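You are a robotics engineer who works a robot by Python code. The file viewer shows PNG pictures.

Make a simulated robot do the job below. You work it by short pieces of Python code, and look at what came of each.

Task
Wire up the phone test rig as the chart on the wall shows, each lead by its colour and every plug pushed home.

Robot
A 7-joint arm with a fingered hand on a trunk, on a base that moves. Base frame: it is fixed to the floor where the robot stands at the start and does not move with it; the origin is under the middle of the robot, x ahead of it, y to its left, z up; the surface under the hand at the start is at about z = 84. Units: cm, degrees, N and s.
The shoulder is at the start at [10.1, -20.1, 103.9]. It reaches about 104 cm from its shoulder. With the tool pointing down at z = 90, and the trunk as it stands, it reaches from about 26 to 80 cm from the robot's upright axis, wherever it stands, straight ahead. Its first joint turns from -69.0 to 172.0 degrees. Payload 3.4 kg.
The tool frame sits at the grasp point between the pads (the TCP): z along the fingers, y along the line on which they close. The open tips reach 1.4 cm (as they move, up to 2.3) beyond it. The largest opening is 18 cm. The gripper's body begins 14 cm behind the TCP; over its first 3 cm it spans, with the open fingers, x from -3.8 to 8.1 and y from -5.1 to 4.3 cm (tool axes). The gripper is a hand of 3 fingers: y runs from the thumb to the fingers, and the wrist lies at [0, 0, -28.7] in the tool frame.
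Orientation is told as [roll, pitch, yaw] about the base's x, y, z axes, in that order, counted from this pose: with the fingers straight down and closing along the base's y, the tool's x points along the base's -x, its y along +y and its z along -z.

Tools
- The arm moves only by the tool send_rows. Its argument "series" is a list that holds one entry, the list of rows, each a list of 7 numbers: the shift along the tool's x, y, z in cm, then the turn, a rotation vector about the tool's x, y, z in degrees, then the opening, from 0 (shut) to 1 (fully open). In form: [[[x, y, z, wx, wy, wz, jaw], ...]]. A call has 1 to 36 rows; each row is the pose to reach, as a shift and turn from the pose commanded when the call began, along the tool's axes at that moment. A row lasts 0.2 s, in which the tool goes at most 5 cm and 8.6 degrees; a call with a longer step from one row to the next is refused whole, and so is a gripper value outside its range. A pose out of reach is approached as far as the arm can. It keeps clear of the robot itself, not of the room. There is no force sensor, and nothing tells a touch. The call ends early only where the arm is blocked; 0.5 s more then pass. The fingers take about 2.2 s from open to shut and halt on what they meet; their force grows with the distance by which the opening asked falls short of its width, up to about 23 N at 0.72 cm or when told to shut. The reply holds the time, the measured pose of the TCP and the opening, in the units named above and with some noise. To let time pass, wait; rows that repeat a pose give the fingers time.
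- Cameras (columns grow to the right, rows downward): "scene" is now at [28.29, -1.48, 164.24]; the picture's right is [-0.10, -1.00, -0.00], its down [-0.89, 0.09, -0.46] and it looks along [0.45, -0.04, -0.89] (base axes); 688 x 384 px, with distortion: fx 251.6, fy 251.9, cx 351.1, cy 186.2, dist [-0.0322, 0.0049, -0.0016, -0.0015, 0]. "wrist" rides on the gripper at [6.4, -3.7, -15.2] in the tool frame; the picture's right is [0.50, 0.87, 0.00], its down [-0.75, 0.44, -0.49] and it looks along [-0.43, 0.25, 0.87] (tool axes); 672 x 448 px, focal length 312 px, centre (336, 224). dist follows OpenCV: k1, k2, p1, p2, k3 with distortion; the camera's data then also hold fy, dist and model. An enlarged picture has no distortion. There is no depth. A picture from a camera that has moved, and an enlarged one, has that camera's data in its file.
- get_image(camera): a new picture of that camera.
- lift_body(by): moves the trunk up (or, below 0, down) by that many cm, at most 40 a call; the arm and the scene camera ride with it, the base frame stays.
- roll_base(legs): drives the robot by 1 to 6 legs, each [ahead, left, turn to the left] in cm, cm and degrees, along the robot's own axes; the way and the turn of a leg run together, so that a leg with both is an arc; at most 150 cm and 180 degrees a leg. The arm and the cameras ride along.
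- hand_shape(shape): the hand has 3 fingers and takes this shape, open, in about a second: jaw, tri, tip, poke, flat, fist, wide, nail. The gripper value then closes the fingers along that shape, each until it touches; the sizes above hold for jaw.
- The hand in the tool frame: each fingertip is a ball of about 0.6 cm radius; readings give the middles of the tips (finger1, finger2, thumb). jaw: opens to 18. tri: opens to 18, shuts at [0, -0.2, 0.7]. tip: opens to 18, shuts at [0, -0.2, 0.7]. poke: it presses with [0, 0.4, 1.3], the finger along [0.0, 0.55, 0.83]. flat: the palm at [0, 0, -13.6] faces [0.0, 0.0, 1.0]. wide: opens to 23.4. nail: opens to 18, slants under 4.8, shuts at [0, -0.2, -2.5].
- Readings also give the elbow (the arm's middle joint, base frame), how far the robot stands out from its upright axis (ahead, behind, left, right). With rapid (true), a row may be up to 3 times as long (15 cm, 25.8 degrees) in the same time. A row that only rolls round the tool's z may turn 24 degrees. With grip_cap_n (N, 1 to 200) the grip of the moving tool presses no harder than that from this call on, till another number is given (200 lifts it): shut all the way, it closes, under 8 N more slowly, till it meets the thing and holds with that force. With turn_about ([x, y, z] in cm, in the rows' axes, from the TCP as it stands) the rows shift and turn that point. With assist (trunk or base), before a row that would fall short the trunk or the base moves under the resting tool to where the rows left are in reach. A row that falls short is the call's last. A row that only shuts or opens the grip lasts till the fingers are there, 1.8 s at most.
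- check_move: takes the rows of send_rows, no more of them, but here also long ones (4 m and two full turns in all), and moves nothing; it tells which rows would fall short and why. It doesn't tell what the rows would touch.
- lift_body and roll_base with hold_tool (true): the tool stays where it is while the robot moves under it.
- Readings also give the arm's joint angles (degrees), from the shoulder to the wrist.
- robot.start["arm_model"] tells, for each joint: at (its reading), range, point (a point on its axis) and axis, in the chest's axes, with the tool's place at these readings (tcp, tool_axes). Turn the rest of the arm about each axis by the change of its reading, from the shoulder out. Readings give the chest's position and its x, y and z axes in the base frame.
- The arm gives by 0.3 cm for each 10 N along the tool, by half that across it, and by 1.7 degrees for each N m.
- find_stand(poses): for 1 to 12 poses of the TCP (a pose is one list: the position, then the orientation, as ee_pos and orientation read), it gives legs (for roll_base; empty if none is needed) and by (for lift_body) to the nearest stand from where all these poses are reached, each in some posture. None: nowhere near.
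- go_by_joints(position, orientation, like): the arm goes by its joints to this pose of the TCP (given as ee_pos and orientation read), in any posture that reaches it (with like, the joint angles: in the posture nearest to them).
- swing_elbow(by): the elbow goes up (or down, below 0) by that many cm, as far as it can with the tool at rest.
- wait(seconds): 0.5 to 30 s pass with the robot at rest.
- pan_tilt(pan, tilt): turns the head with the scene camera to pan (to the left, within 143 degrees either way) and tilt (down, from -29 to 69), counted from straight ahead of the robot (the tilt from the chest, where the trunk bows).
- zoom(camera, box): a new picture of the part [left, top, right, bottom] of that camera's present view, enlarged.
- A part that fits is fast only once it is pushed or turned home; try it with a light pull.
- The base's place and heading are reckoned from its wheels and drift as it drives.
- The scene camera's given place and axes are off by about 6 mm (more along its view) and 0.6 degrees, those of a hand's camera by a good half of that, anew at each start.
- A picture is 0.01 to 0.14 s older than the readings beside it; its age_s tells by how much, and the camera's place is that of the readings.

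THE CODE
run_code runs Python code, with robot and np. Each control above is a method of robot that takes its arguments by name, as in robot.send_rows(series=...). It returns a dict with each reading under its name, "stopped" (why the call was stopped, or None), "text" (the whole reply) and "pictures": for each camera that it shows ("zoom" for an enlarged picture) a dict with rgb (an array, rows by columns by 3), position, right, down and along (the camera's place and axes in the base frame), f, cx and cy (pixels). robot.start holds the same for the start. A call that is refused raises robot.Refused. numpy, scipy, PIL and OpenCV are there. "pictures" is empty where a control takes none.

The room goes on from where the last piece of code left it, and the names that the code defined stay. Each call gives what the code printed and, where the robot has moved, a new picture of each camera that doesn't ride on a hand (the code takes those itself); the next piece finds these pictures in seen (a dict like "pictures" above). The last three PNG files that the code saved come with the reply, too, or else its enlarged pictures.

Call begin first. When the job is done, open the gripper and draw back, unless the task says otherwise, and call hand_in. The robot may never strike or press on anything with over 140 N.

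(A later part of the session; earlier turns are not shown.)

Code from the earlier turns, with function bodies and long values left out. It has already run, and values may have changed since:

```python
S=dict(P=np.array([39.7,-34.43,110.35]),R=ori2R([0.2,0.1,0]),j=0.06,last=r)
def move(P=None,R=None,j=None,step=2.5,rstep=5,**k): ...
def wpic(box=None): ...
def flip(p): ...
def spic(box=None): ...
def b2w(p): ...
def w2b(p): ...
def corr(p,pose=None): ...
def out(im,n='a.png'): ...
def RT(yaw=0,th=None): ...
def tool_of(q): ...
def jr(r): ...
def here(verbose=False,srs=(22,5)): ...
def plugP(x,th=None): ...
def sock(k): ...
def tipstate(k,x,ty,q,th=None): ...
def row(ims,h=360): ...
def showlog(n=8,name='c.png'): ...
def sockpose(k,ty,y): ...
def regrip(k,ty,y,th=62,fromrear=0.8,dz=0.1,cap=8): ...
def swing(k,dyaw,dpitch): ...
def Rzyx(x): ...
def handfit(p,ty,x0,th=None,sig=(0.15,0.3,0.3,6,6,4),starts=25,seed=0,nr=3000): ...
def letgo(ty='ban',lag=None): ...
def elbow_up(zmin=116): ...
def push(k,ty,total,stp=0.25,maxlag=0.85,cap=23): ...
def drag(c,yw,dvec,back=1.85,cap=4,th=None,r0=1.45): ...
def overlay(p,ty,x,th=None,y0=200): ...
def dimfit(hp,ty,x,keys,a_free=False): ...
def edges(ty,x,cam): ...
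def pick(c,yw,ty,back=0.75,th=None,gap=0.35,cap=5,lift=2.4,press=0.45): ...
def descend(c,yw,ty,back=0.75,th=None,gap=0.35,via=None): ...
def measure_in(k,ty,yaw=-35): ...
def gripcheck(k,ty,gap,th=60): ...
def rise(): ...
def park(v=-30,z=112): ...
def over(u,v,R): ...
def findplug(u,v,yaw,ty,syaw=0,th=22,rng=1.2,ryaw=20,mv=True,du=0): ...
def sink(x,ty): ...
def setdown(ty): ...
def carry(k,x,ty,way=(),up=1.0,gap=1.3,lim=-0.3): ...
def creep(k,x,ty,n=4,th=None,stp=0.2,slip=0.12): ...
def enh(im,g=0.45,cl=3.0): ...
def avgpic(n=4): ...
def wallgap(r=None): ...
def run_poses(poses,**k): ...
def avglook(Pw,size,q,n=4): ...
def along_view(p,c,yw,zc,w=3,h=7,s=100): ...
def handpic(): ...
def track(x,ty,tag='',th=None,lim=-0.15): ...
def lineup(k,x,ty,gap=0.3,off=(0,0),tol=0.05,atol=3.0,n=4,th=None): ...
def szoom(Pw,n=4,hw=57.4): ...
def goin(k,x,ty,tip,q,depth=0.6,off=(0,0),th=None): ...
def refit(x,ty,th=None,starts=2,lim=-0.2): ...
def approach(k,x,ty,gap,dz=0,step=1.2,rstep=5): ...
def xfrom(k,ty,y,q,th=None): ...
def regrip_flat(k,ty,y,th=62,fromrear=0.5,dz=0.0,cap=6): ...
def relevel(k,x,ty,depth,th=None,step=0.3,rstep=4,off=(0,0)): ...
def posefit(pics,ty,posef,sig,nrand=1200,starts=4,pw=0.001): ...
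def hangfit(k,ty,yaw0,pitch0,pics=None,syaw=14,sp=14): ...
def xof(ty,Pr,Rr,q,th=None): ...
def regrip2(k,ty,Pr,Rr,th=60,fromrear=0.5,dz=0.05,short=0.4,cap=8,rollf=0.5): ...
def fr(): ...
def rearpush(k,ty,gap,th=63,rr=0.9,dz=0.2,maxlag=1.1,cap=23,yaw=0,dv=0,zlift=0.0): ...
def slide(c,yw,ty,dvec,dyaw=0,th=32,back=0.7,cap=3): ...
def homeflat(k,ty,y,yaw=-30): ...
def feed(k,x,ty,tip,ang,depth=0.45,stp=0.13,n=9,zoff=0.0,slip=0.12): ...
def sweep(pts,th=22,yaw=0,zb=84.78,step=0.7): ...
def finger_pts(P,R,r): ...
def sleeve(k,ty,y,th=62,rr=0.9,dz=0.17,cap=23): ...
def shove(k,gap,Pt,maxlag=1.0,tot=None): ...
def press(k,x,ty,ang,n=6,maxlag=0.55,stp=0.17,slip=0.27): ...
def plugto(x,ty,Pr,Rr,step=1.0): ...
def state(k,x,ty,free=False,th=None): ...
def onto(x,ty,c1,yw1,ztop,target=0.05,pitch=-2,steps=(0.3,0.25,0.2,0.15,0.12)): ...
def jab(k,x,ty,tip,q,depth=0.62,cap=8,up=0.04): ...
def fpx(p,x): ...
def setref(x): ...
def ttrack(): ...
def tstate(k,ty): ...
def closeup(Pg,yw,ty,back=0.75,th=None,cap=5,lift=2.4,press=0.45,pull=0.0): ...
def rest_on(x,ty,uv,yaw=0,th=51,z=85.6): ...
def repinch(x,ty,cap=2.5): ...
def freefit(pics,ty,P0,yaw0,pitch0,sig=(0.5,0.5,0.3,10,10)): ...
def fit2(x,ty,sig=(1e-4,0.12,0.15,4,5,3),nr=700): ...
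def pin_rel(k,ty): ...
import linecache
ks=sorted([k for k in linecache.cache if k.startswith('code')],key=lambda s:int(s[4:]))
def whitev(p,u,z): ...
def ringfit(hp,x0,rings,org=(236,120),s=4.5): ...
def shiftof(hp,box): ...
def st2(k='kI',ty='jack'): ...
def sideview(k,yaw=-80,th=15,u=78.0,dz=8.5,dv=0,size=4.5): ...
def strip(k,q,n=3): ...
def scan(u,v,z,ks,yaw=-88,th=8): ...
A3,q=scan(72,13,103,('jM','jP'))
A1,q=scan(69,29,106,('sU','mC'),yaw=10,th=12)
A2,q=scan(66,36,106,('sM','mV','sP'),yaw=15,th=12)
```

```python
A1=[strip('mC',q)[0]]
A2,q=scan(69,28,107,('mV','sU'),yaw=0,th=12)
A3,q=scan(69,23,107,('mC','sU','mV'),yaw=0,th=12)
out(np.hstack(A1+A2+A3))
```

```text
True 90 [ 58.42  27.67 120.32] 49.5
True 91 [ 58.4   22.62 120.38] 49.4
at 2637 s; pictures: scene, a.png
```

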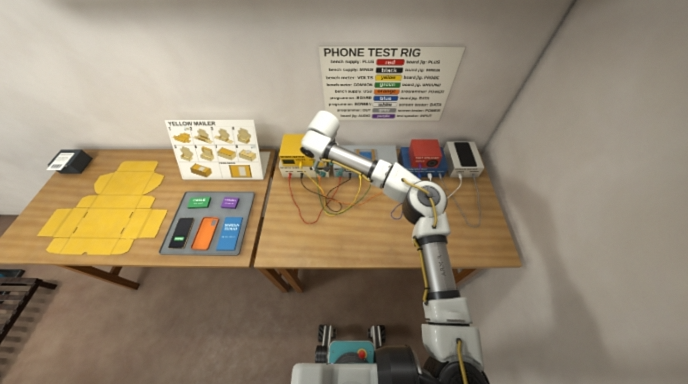

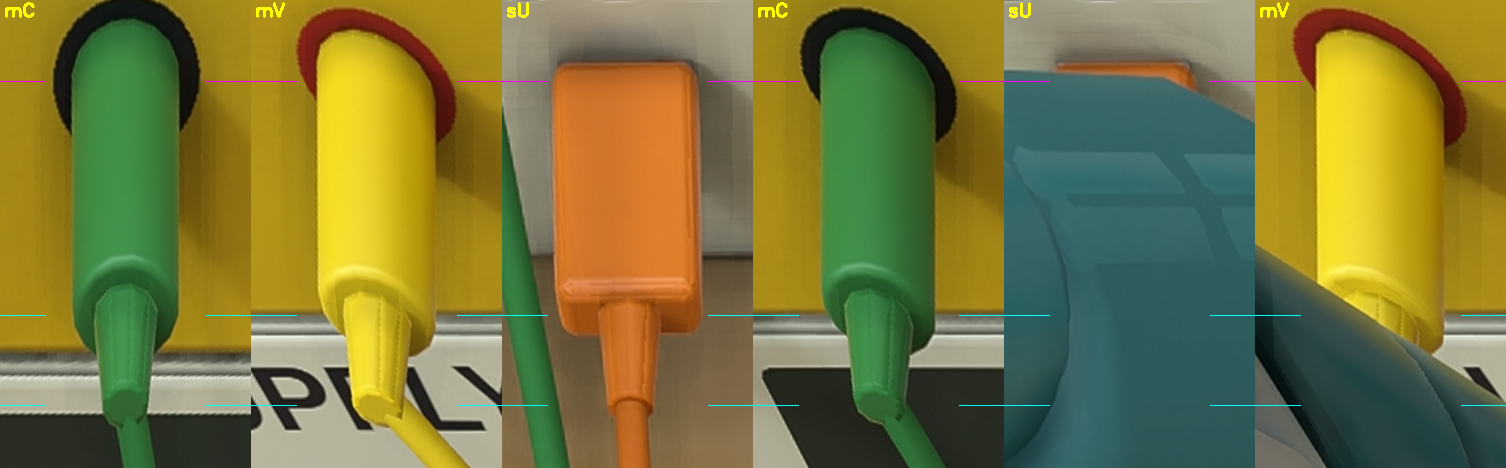

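```python
move(b2w([69,5,104]),RT(-10,25),step=3,rstep=7);move(b2w([73,-1,98]),RT(-20,30),step=2.5,rstep=7);S['last']=robot.wait(seconds=0.5);elbow_up(120)
y,os_=measure_in('jD','C',yaw=-35);out(row(os_,440));print(S['ok'],wallgap())
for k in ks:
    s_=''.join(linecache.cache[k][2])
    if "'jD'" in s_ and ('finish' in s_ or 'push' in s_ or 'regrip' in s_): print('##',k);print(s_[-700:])
```

```text
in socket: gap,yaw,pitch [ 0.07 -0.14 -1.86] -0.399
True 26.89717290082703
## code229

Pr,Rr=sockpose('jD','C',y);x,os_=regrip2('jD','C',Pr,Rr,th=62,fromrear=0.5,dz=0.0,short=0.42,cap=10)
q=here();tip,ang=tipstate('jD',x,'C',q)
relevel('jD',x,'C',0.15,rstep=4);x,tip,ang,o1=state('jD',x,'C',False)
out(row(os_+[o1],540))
at 2646 s; pictures: scene, a.png
```

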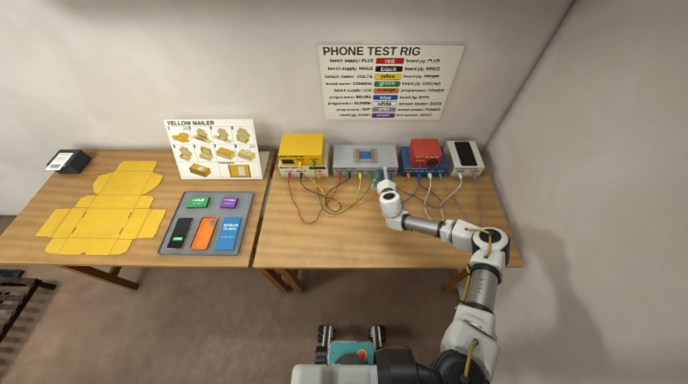

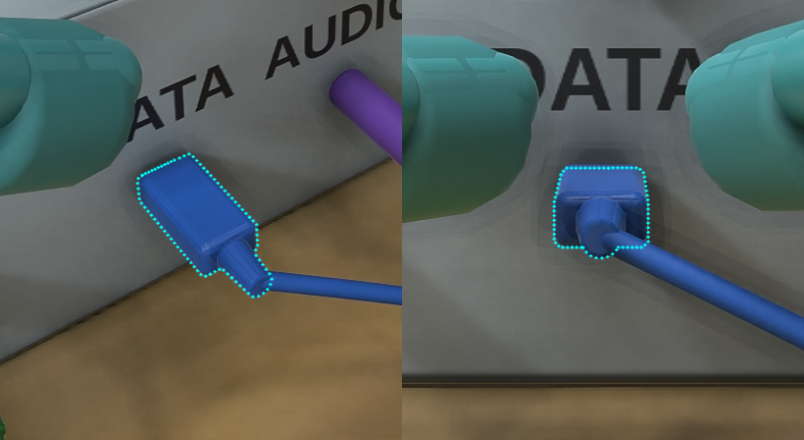

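```python
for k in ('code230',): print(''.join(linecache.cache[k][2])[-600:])
y_jD=y.copy()
P_,R_,q=regrip('jD','C',y,th=65,fromrear=0.05,dz=0.25,cap=5)
print(pin_rel('jD','C'),fr());showlog(3);out(row([handpic()['rgb'],flip(corr(wpic([186,100,486,300])))['rgb']],448))
```

```text
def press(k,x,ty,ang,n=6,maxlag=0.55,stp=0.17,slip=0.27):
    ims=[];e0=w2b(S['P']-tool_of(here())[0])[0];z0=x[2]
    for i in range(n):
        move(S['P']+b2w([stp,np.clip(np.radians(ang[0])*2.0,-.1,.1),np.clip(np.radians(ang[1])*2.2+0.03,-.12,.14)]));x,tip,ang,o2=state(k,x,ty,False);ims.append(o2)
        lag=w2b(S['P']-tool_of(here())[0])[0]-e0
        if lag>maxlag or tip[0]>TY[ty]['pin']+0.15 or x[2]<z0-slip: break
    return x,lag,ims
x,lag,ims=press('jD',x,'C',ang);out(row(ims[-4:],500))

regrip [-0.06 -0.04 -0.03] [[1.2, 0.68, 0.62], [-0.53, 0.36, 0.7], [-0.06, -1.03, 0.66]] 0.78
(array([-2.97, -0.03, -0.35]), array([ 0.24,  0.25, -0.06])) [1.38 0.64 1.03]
at 2653 s; pictures: scene, c.png, a.png
```

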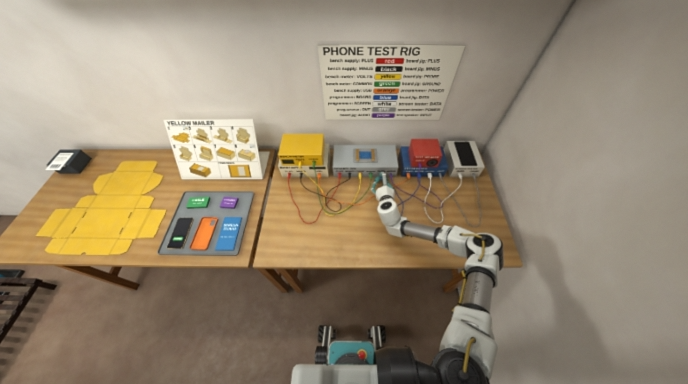

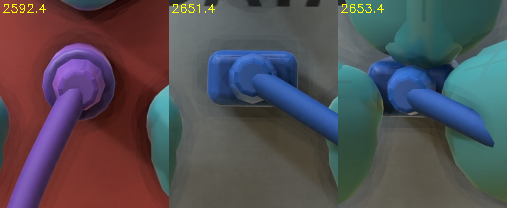

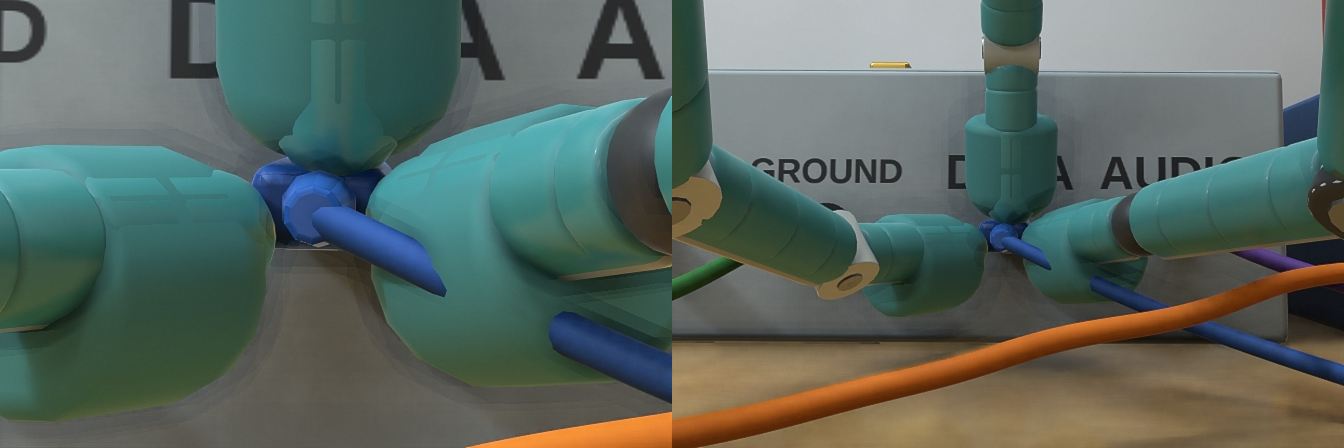

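```python
move(S['P']+b2w([0,0,0.08]))
d_,lag=push('jD','C',0.15,stp=0.17,maxlag=0.62,cap=14);print(pin_rel('jD','C'),fr());showlog(8)
letgo('C',lag+np.array([0.2,0,0]))
y,os_=measure_in('jD','C',yaw=-35);out(row(os_,440))
```

```text
push adv,lag [(0.01, 0.16), (0.13, 0.21), (0.17, 0.34), (0.16, 0.52), (0.17, 0.68)] side [0.2  0.05] [[1.06, 0.37, 0.67], [-0.21, 0.25, 0.42], [-0.01, -0.77, 0.54]]
(array([-2.84,  0.21, -0.19]), array([ 0.96,  0.01, -0.13])) [1.12 0.33 0.77]
in socket: gap,yaw,pitch [ 0.07 -7.68  0.98] -0.382
at 2668 s; pictures: scene, c.png, a.png
```

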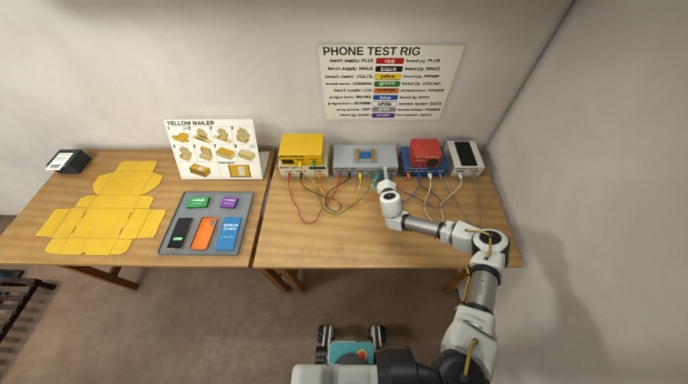

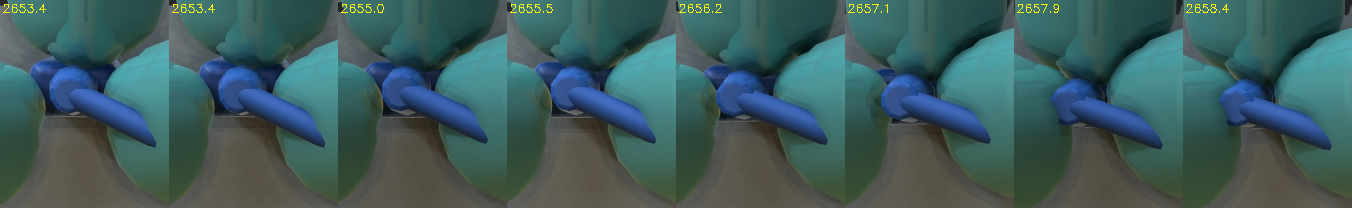

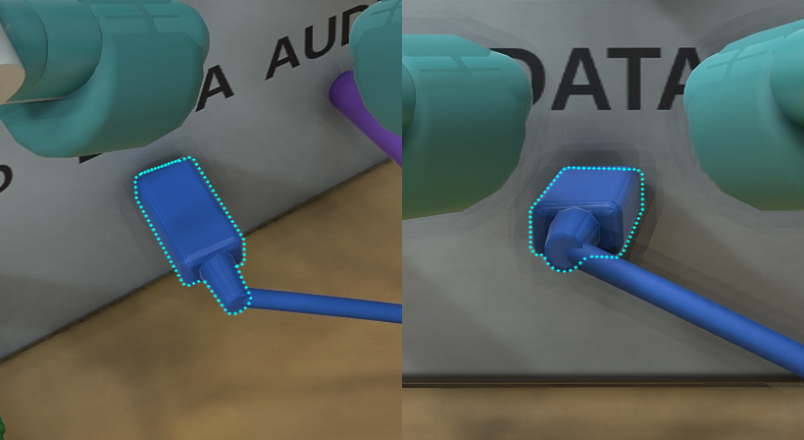

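```python
P_,R_,q=regrip('jD','C',y,th=62,fromrear=0.6,dz=0.3,cap=8)
swing('jD',y[1],y[2]*0.7);S['last']=robot.wait(seconds=0.5);print(pin_rel('jD','C'),fr())
q=here();x0=xof('C',*sockpose('jD','C',[0.07,0,0]),q);hp=avgpic(2);x,res=handfit(hp,'C',x0,sig=(1e-4,0.15,0.12,6,4,3),starts=5,nr=1500);print(x,x-x0,res[0][0],tipstate('jD',x,'C',q))
showlog(4);out(row([overlay(hp,'C',x,y0=150),flip(corr(wpic([186,100,486,300])))['rgb']],500))
```

```text
regrip [ 0.02 -0.05  0.01] [[1.12, 0.68, 0.74], [-0.59, 0.32, 0.67], [-0.07, -1.18, 0.66]] 0.93
(array([-2.38, -0.03, -0.36]), array([ 0.18,  0.19, -0.09])) [1.31 0.6  1.18]
[ -0.19   0.1   -0.66  -1.82 -17.78  -0.  ] [-0.    0.08 -0.09 -1.99 -0.89 -0.06] -0.3022267639165555 (array([ 0.6 , -0.03, -0.14]), array([-1.89, -0.9 ,  0.52]))
at 2677 s; pictures: scene, c.png, a.png
```

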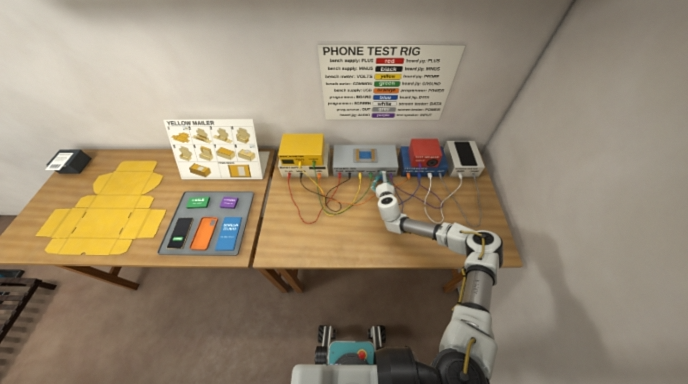

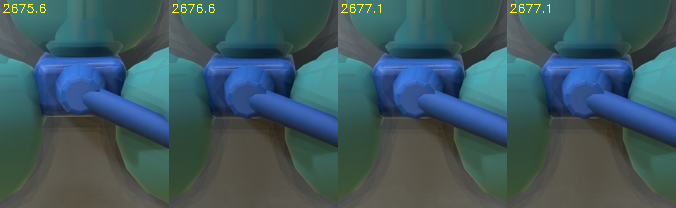

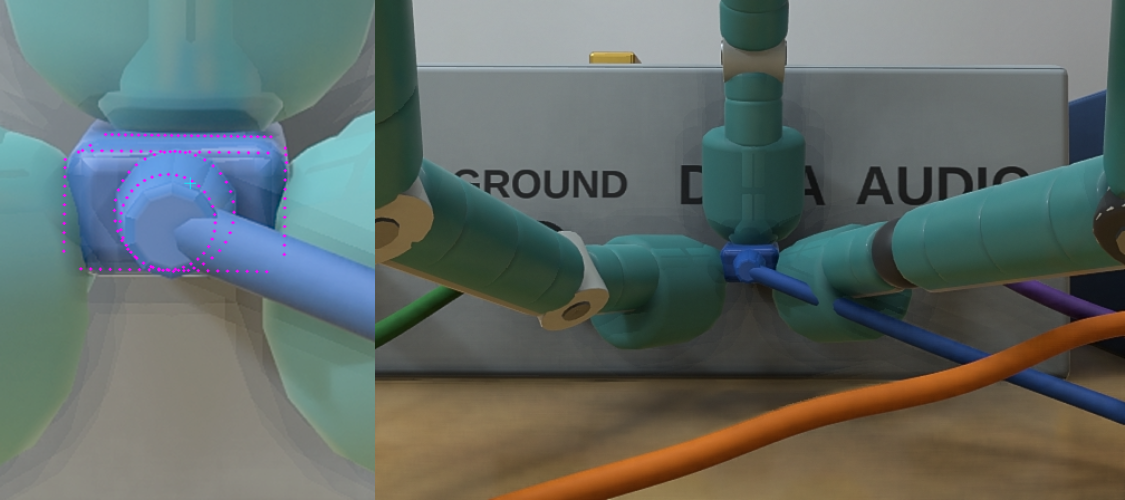

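```python
def rear_state(k,x,ty):
    hp=handpic();q=here();x2,res=handfit(hp,ty,x,sig=(1e-4,0.1,0.1,2.5,2.5,2),starts=3,nr=600);P,R=tool_of(q);rr=w2b(P+R@plugP(x2)-sock(k));lg=w2b(S['P']-P)
    print(S['last']['clock'],'rear',rr,'x',x2[1:],round(res[0][0],2),'lag',lg,fr());return x2,rr,lg,overlay(hp,ty,x2,y0=150)
move(S['P']+b2w([0,-0.1,0.05]),grip_cap_n=13);S['last']=robot.wait(seconds=0.5);x,rr,lg,o=rear_state('jD',x,'C');ims=[o]
for i in range(7):
    move(S['P']+b2w([0.14,*np.clip(-rr[1:]*0.9,-.1,.1)]));x,rr,lg,o=rear_state('jD',x,'C');ims.append(o)
    if lg[0]>0.8 or np.abs(rr[1:]).max()>0.25 or rr[0]>-2.25: break
out(row(ims[:1]+ims[-3:],500))
```

```text
2678.3 rear [-2.62  0.01 -0.03] x [  0.15  -0.65  -1.75 -18.01   0.44] -0.3 lag [ 0.15  0.2  -0.08] [1.27 0.6  1.06]
2678.8 rear [-2.64 -0.    0.05] x [  0.15  -0.57  -1.65 -19.77   0.29] -0.3 lag [ 0.29  0.2  -0.06] [1.2  0.59 1.06]
2679.5 rear [-2.55  0.03  0.03] x [  0.15  -0.62  -0.86 -19.89   1.08] -0.28 lag [ 0.36  0.17 -0.13] [1.2  0.45 1.06]
2679.9 rear [-2.54  0.02  0.05] x [  0.14  -0.62  -1.31 -19.94   1.25] -0.29 lag [ 0.49  0.14 -0.17] [1.2  0.45 1.03]
2680.5 rear [-2.46  0.03 -0.01] x [  0.15  -0.67  -1.48 -20.12   1.09] -0.28 lag [ 0.56  0.12 -0.2 ] [1.2  0.43 1.03]
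2680.9 rear [-2.43 -0.   -0.05] x [  0.12  -0.7   -1.04 -20.16   1.41] -0.29 lag [ 0.67  0.09 -0.19] [1.2  0.33 1.03]
2681.4 rear [-2.29  0.04 -0.03] x [  0.17  -0.73  -1.05 -20.29   1.32] -0.28 lag [ 0.69  0.11 -0.19] [1.2  0.33 1.03]
2681.9 rear [-2.21 -0.02 -0.04] x [  0.12  -0.77  -0.08 -20.4    1.84] -0.28 lag [ 0.76  0.07 -0.2 ] [1.2  0.33 1.06]
at 2682 s; pictures: scene, a.png
```

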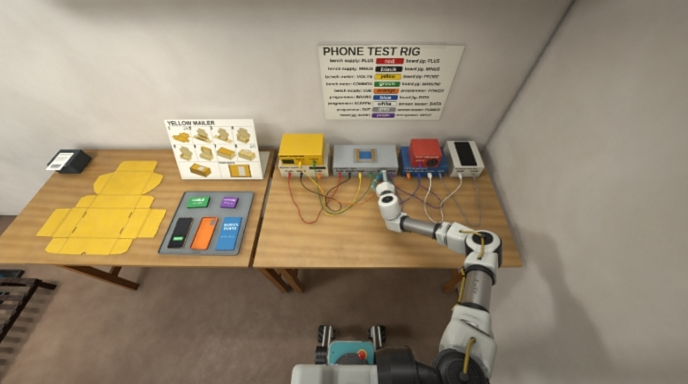

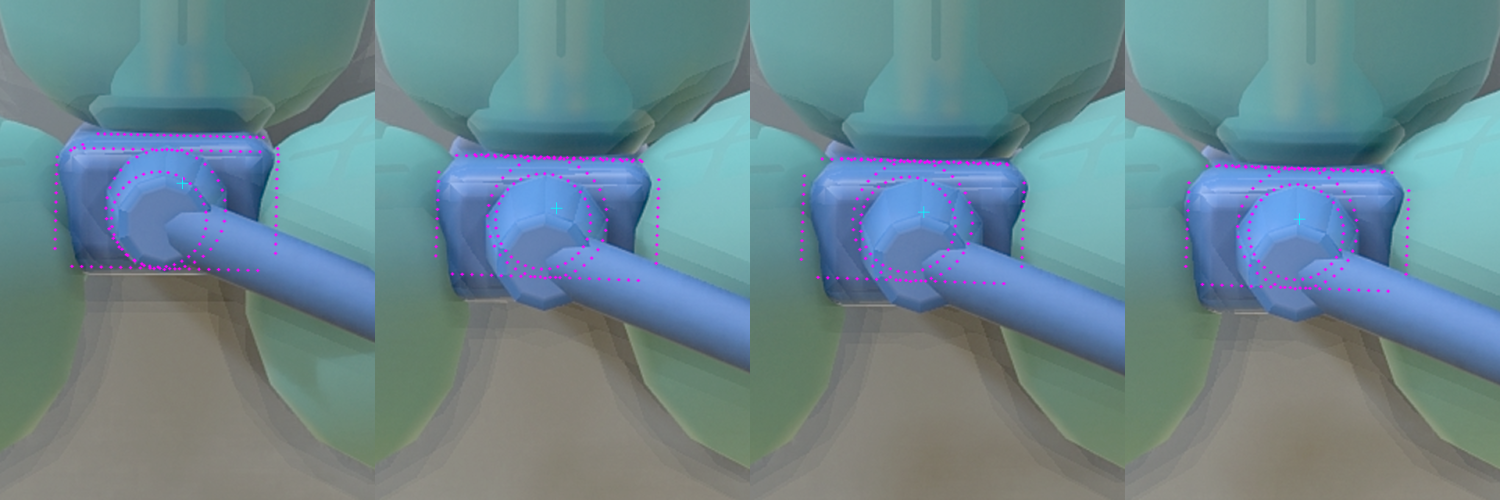

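```python
move(S['P']+b2w([0,0,0.17]));S['last']=robot.wait(seconds=0.5);handpic();print(pin_rel('jD','C'),fr())
lg=pin_rel('jD','C')[1];letgo('C',lg);showlog(4)
y,os_=measure_in('jD','C',yaw=-35)
move(b2w([73,-3,99]),RT(-30,25),step=2.5,rstep=7);A2,q=scan(73,-5,103,('jA','jD'))
out(row(os_+A2,440))
```

```text
(array([-1.93, -0.12, -0.1 ]), array([ 0.71,  0.06, -0.14])) [1.12 0.26 1.06]
in socket: gap,yaw,pitch [-0.    0.52  1.77] -0.404
True 19 [ 72.38   4.3  116.94] 41.7
at 2698 s; pictures: scene, c.png, a.png
```

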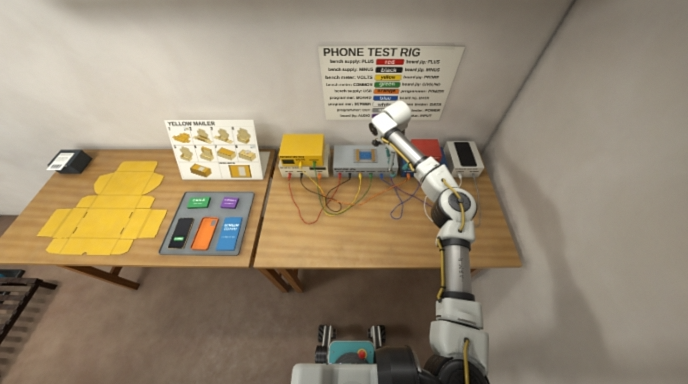

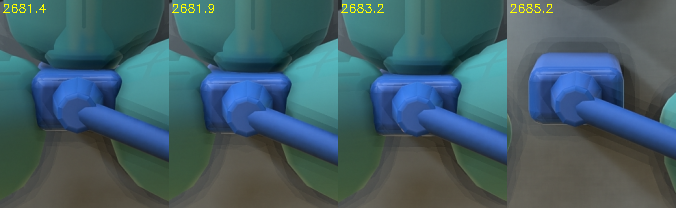

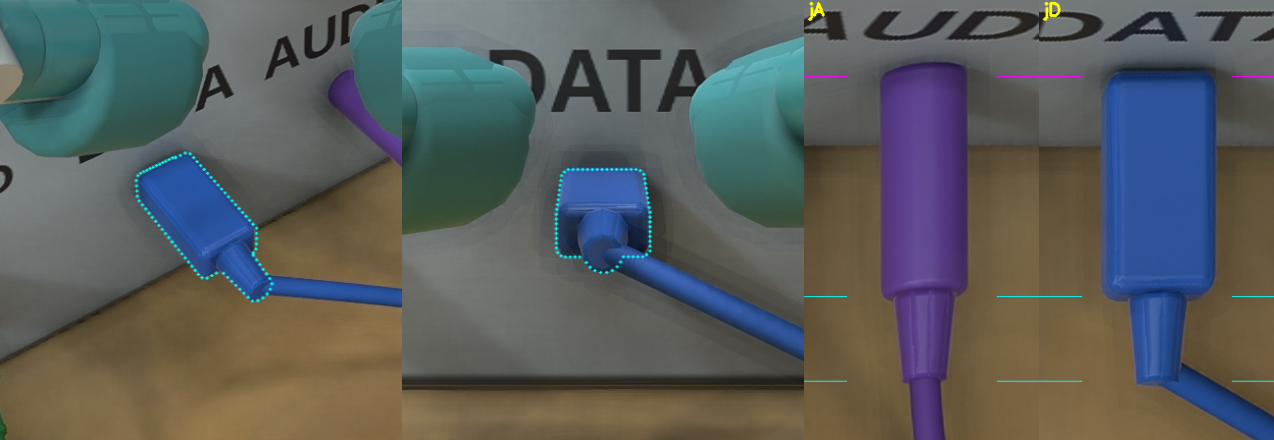

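```python
move(b2w([68,-8,106]),RT(-40,20),step=2.5,rstep=7);move(b2w([58,-16,108]),RT(0,40),step=3,rstep=7);move(b2w([52,-30,110]),RT(0,40),j=1.0,step=3,rstep=7,grip_cap_n=200);S['last']=robot.wait(seconds=2);print(S['ok'],wallgap(),S['last']['gripper_width'])
out(spic([310,40,475,128])['rgb'],'a.png')
out(np.vstack([spic([272,128,372,186])['rgb'],spic([330,128,430,186])['rgb'],spic([392,128,492,186])['rgb']]),'b.png')
out(spic([265,125,495,245])['rgb'],'c.png')
```

```text
True 9.487228781945724 18.0
at 2706 s; pictures: scene, a.png, b.png, c.png
```

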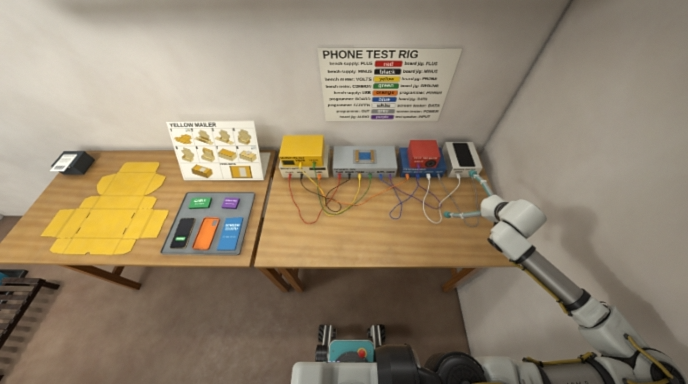

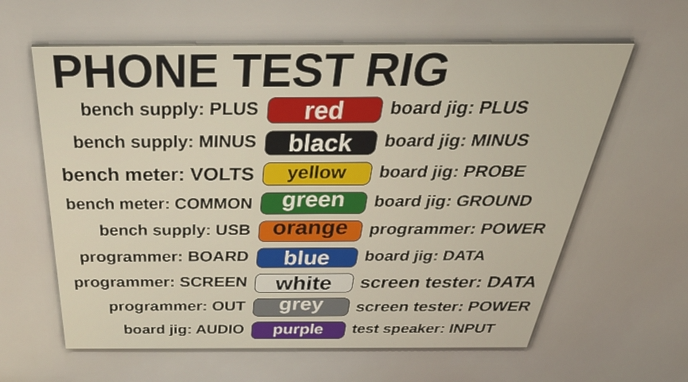

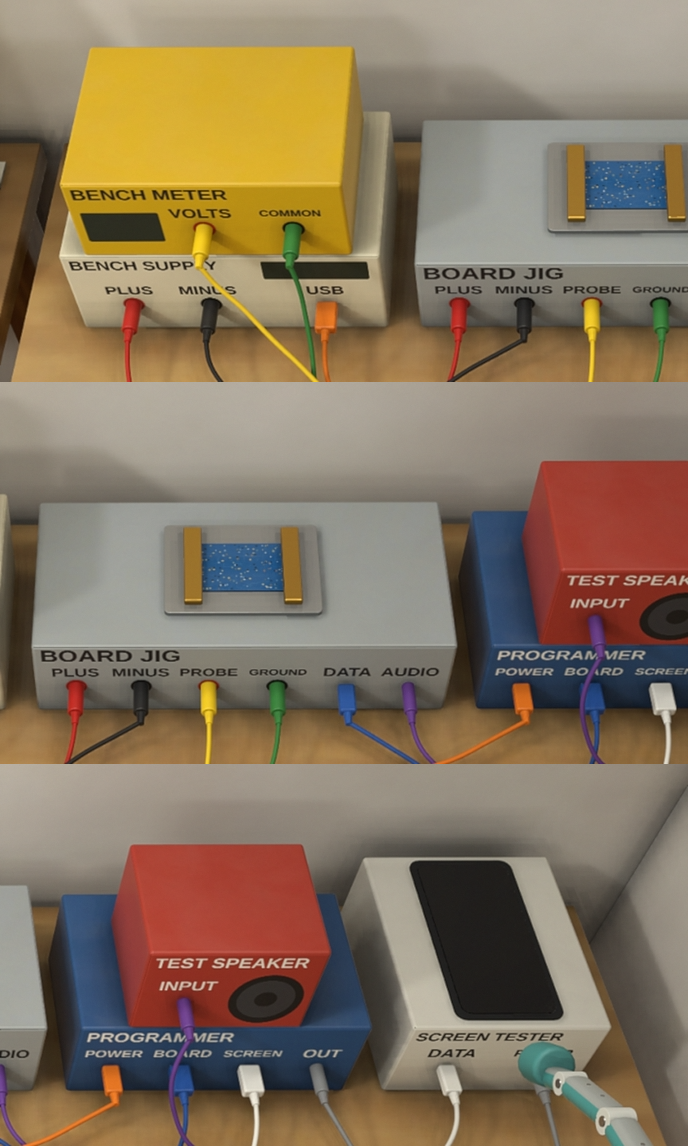

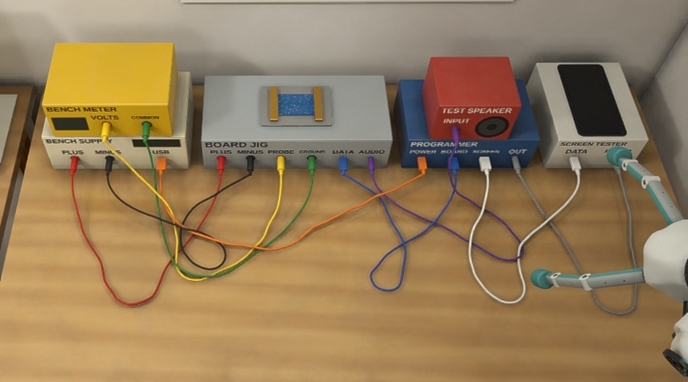

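```python
move(b2w([48,-26,108]),RT(0,35),step=3,rstep=7);S['last']=robot.wait(seconds=1);print(S['ok'],wallgap())
a_=spic([272,135,492,225])['rgb'];S['last']=robot.wait(seconds=15);b_=spic([272,135,492,225])['rgb']
out(np.vstack([a_,b_]),'a.png');out(spic([420,150,490,190])['rgb'],'b.png');print(S['last']['ee_pos'],S['last']['gripper_width'])
```

```text
True 9.497172900827024
[44.58, -31.1, 107.88] 18.0
at 2723 s; pictures: scene, a.png, b.png
```

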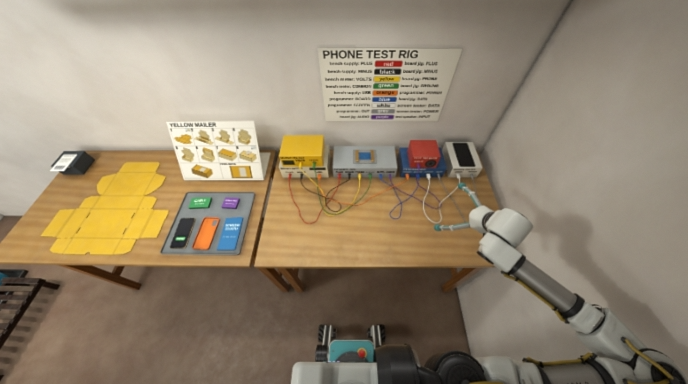

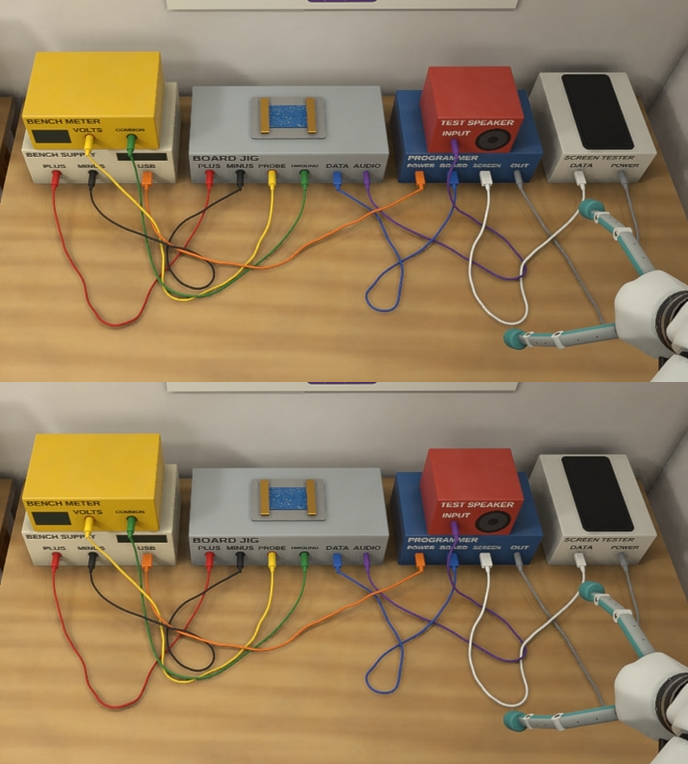

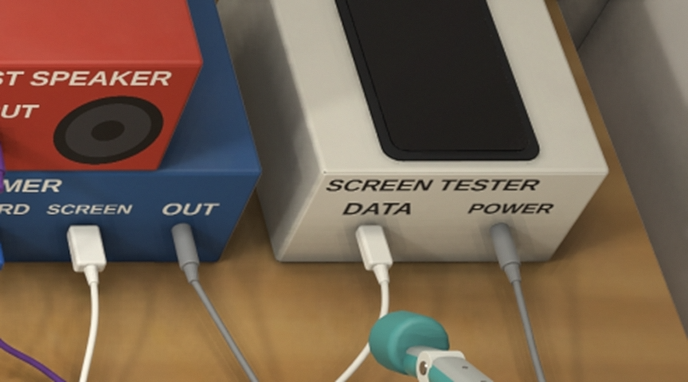

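Request:
hand_in()

```text
Handed in.
```

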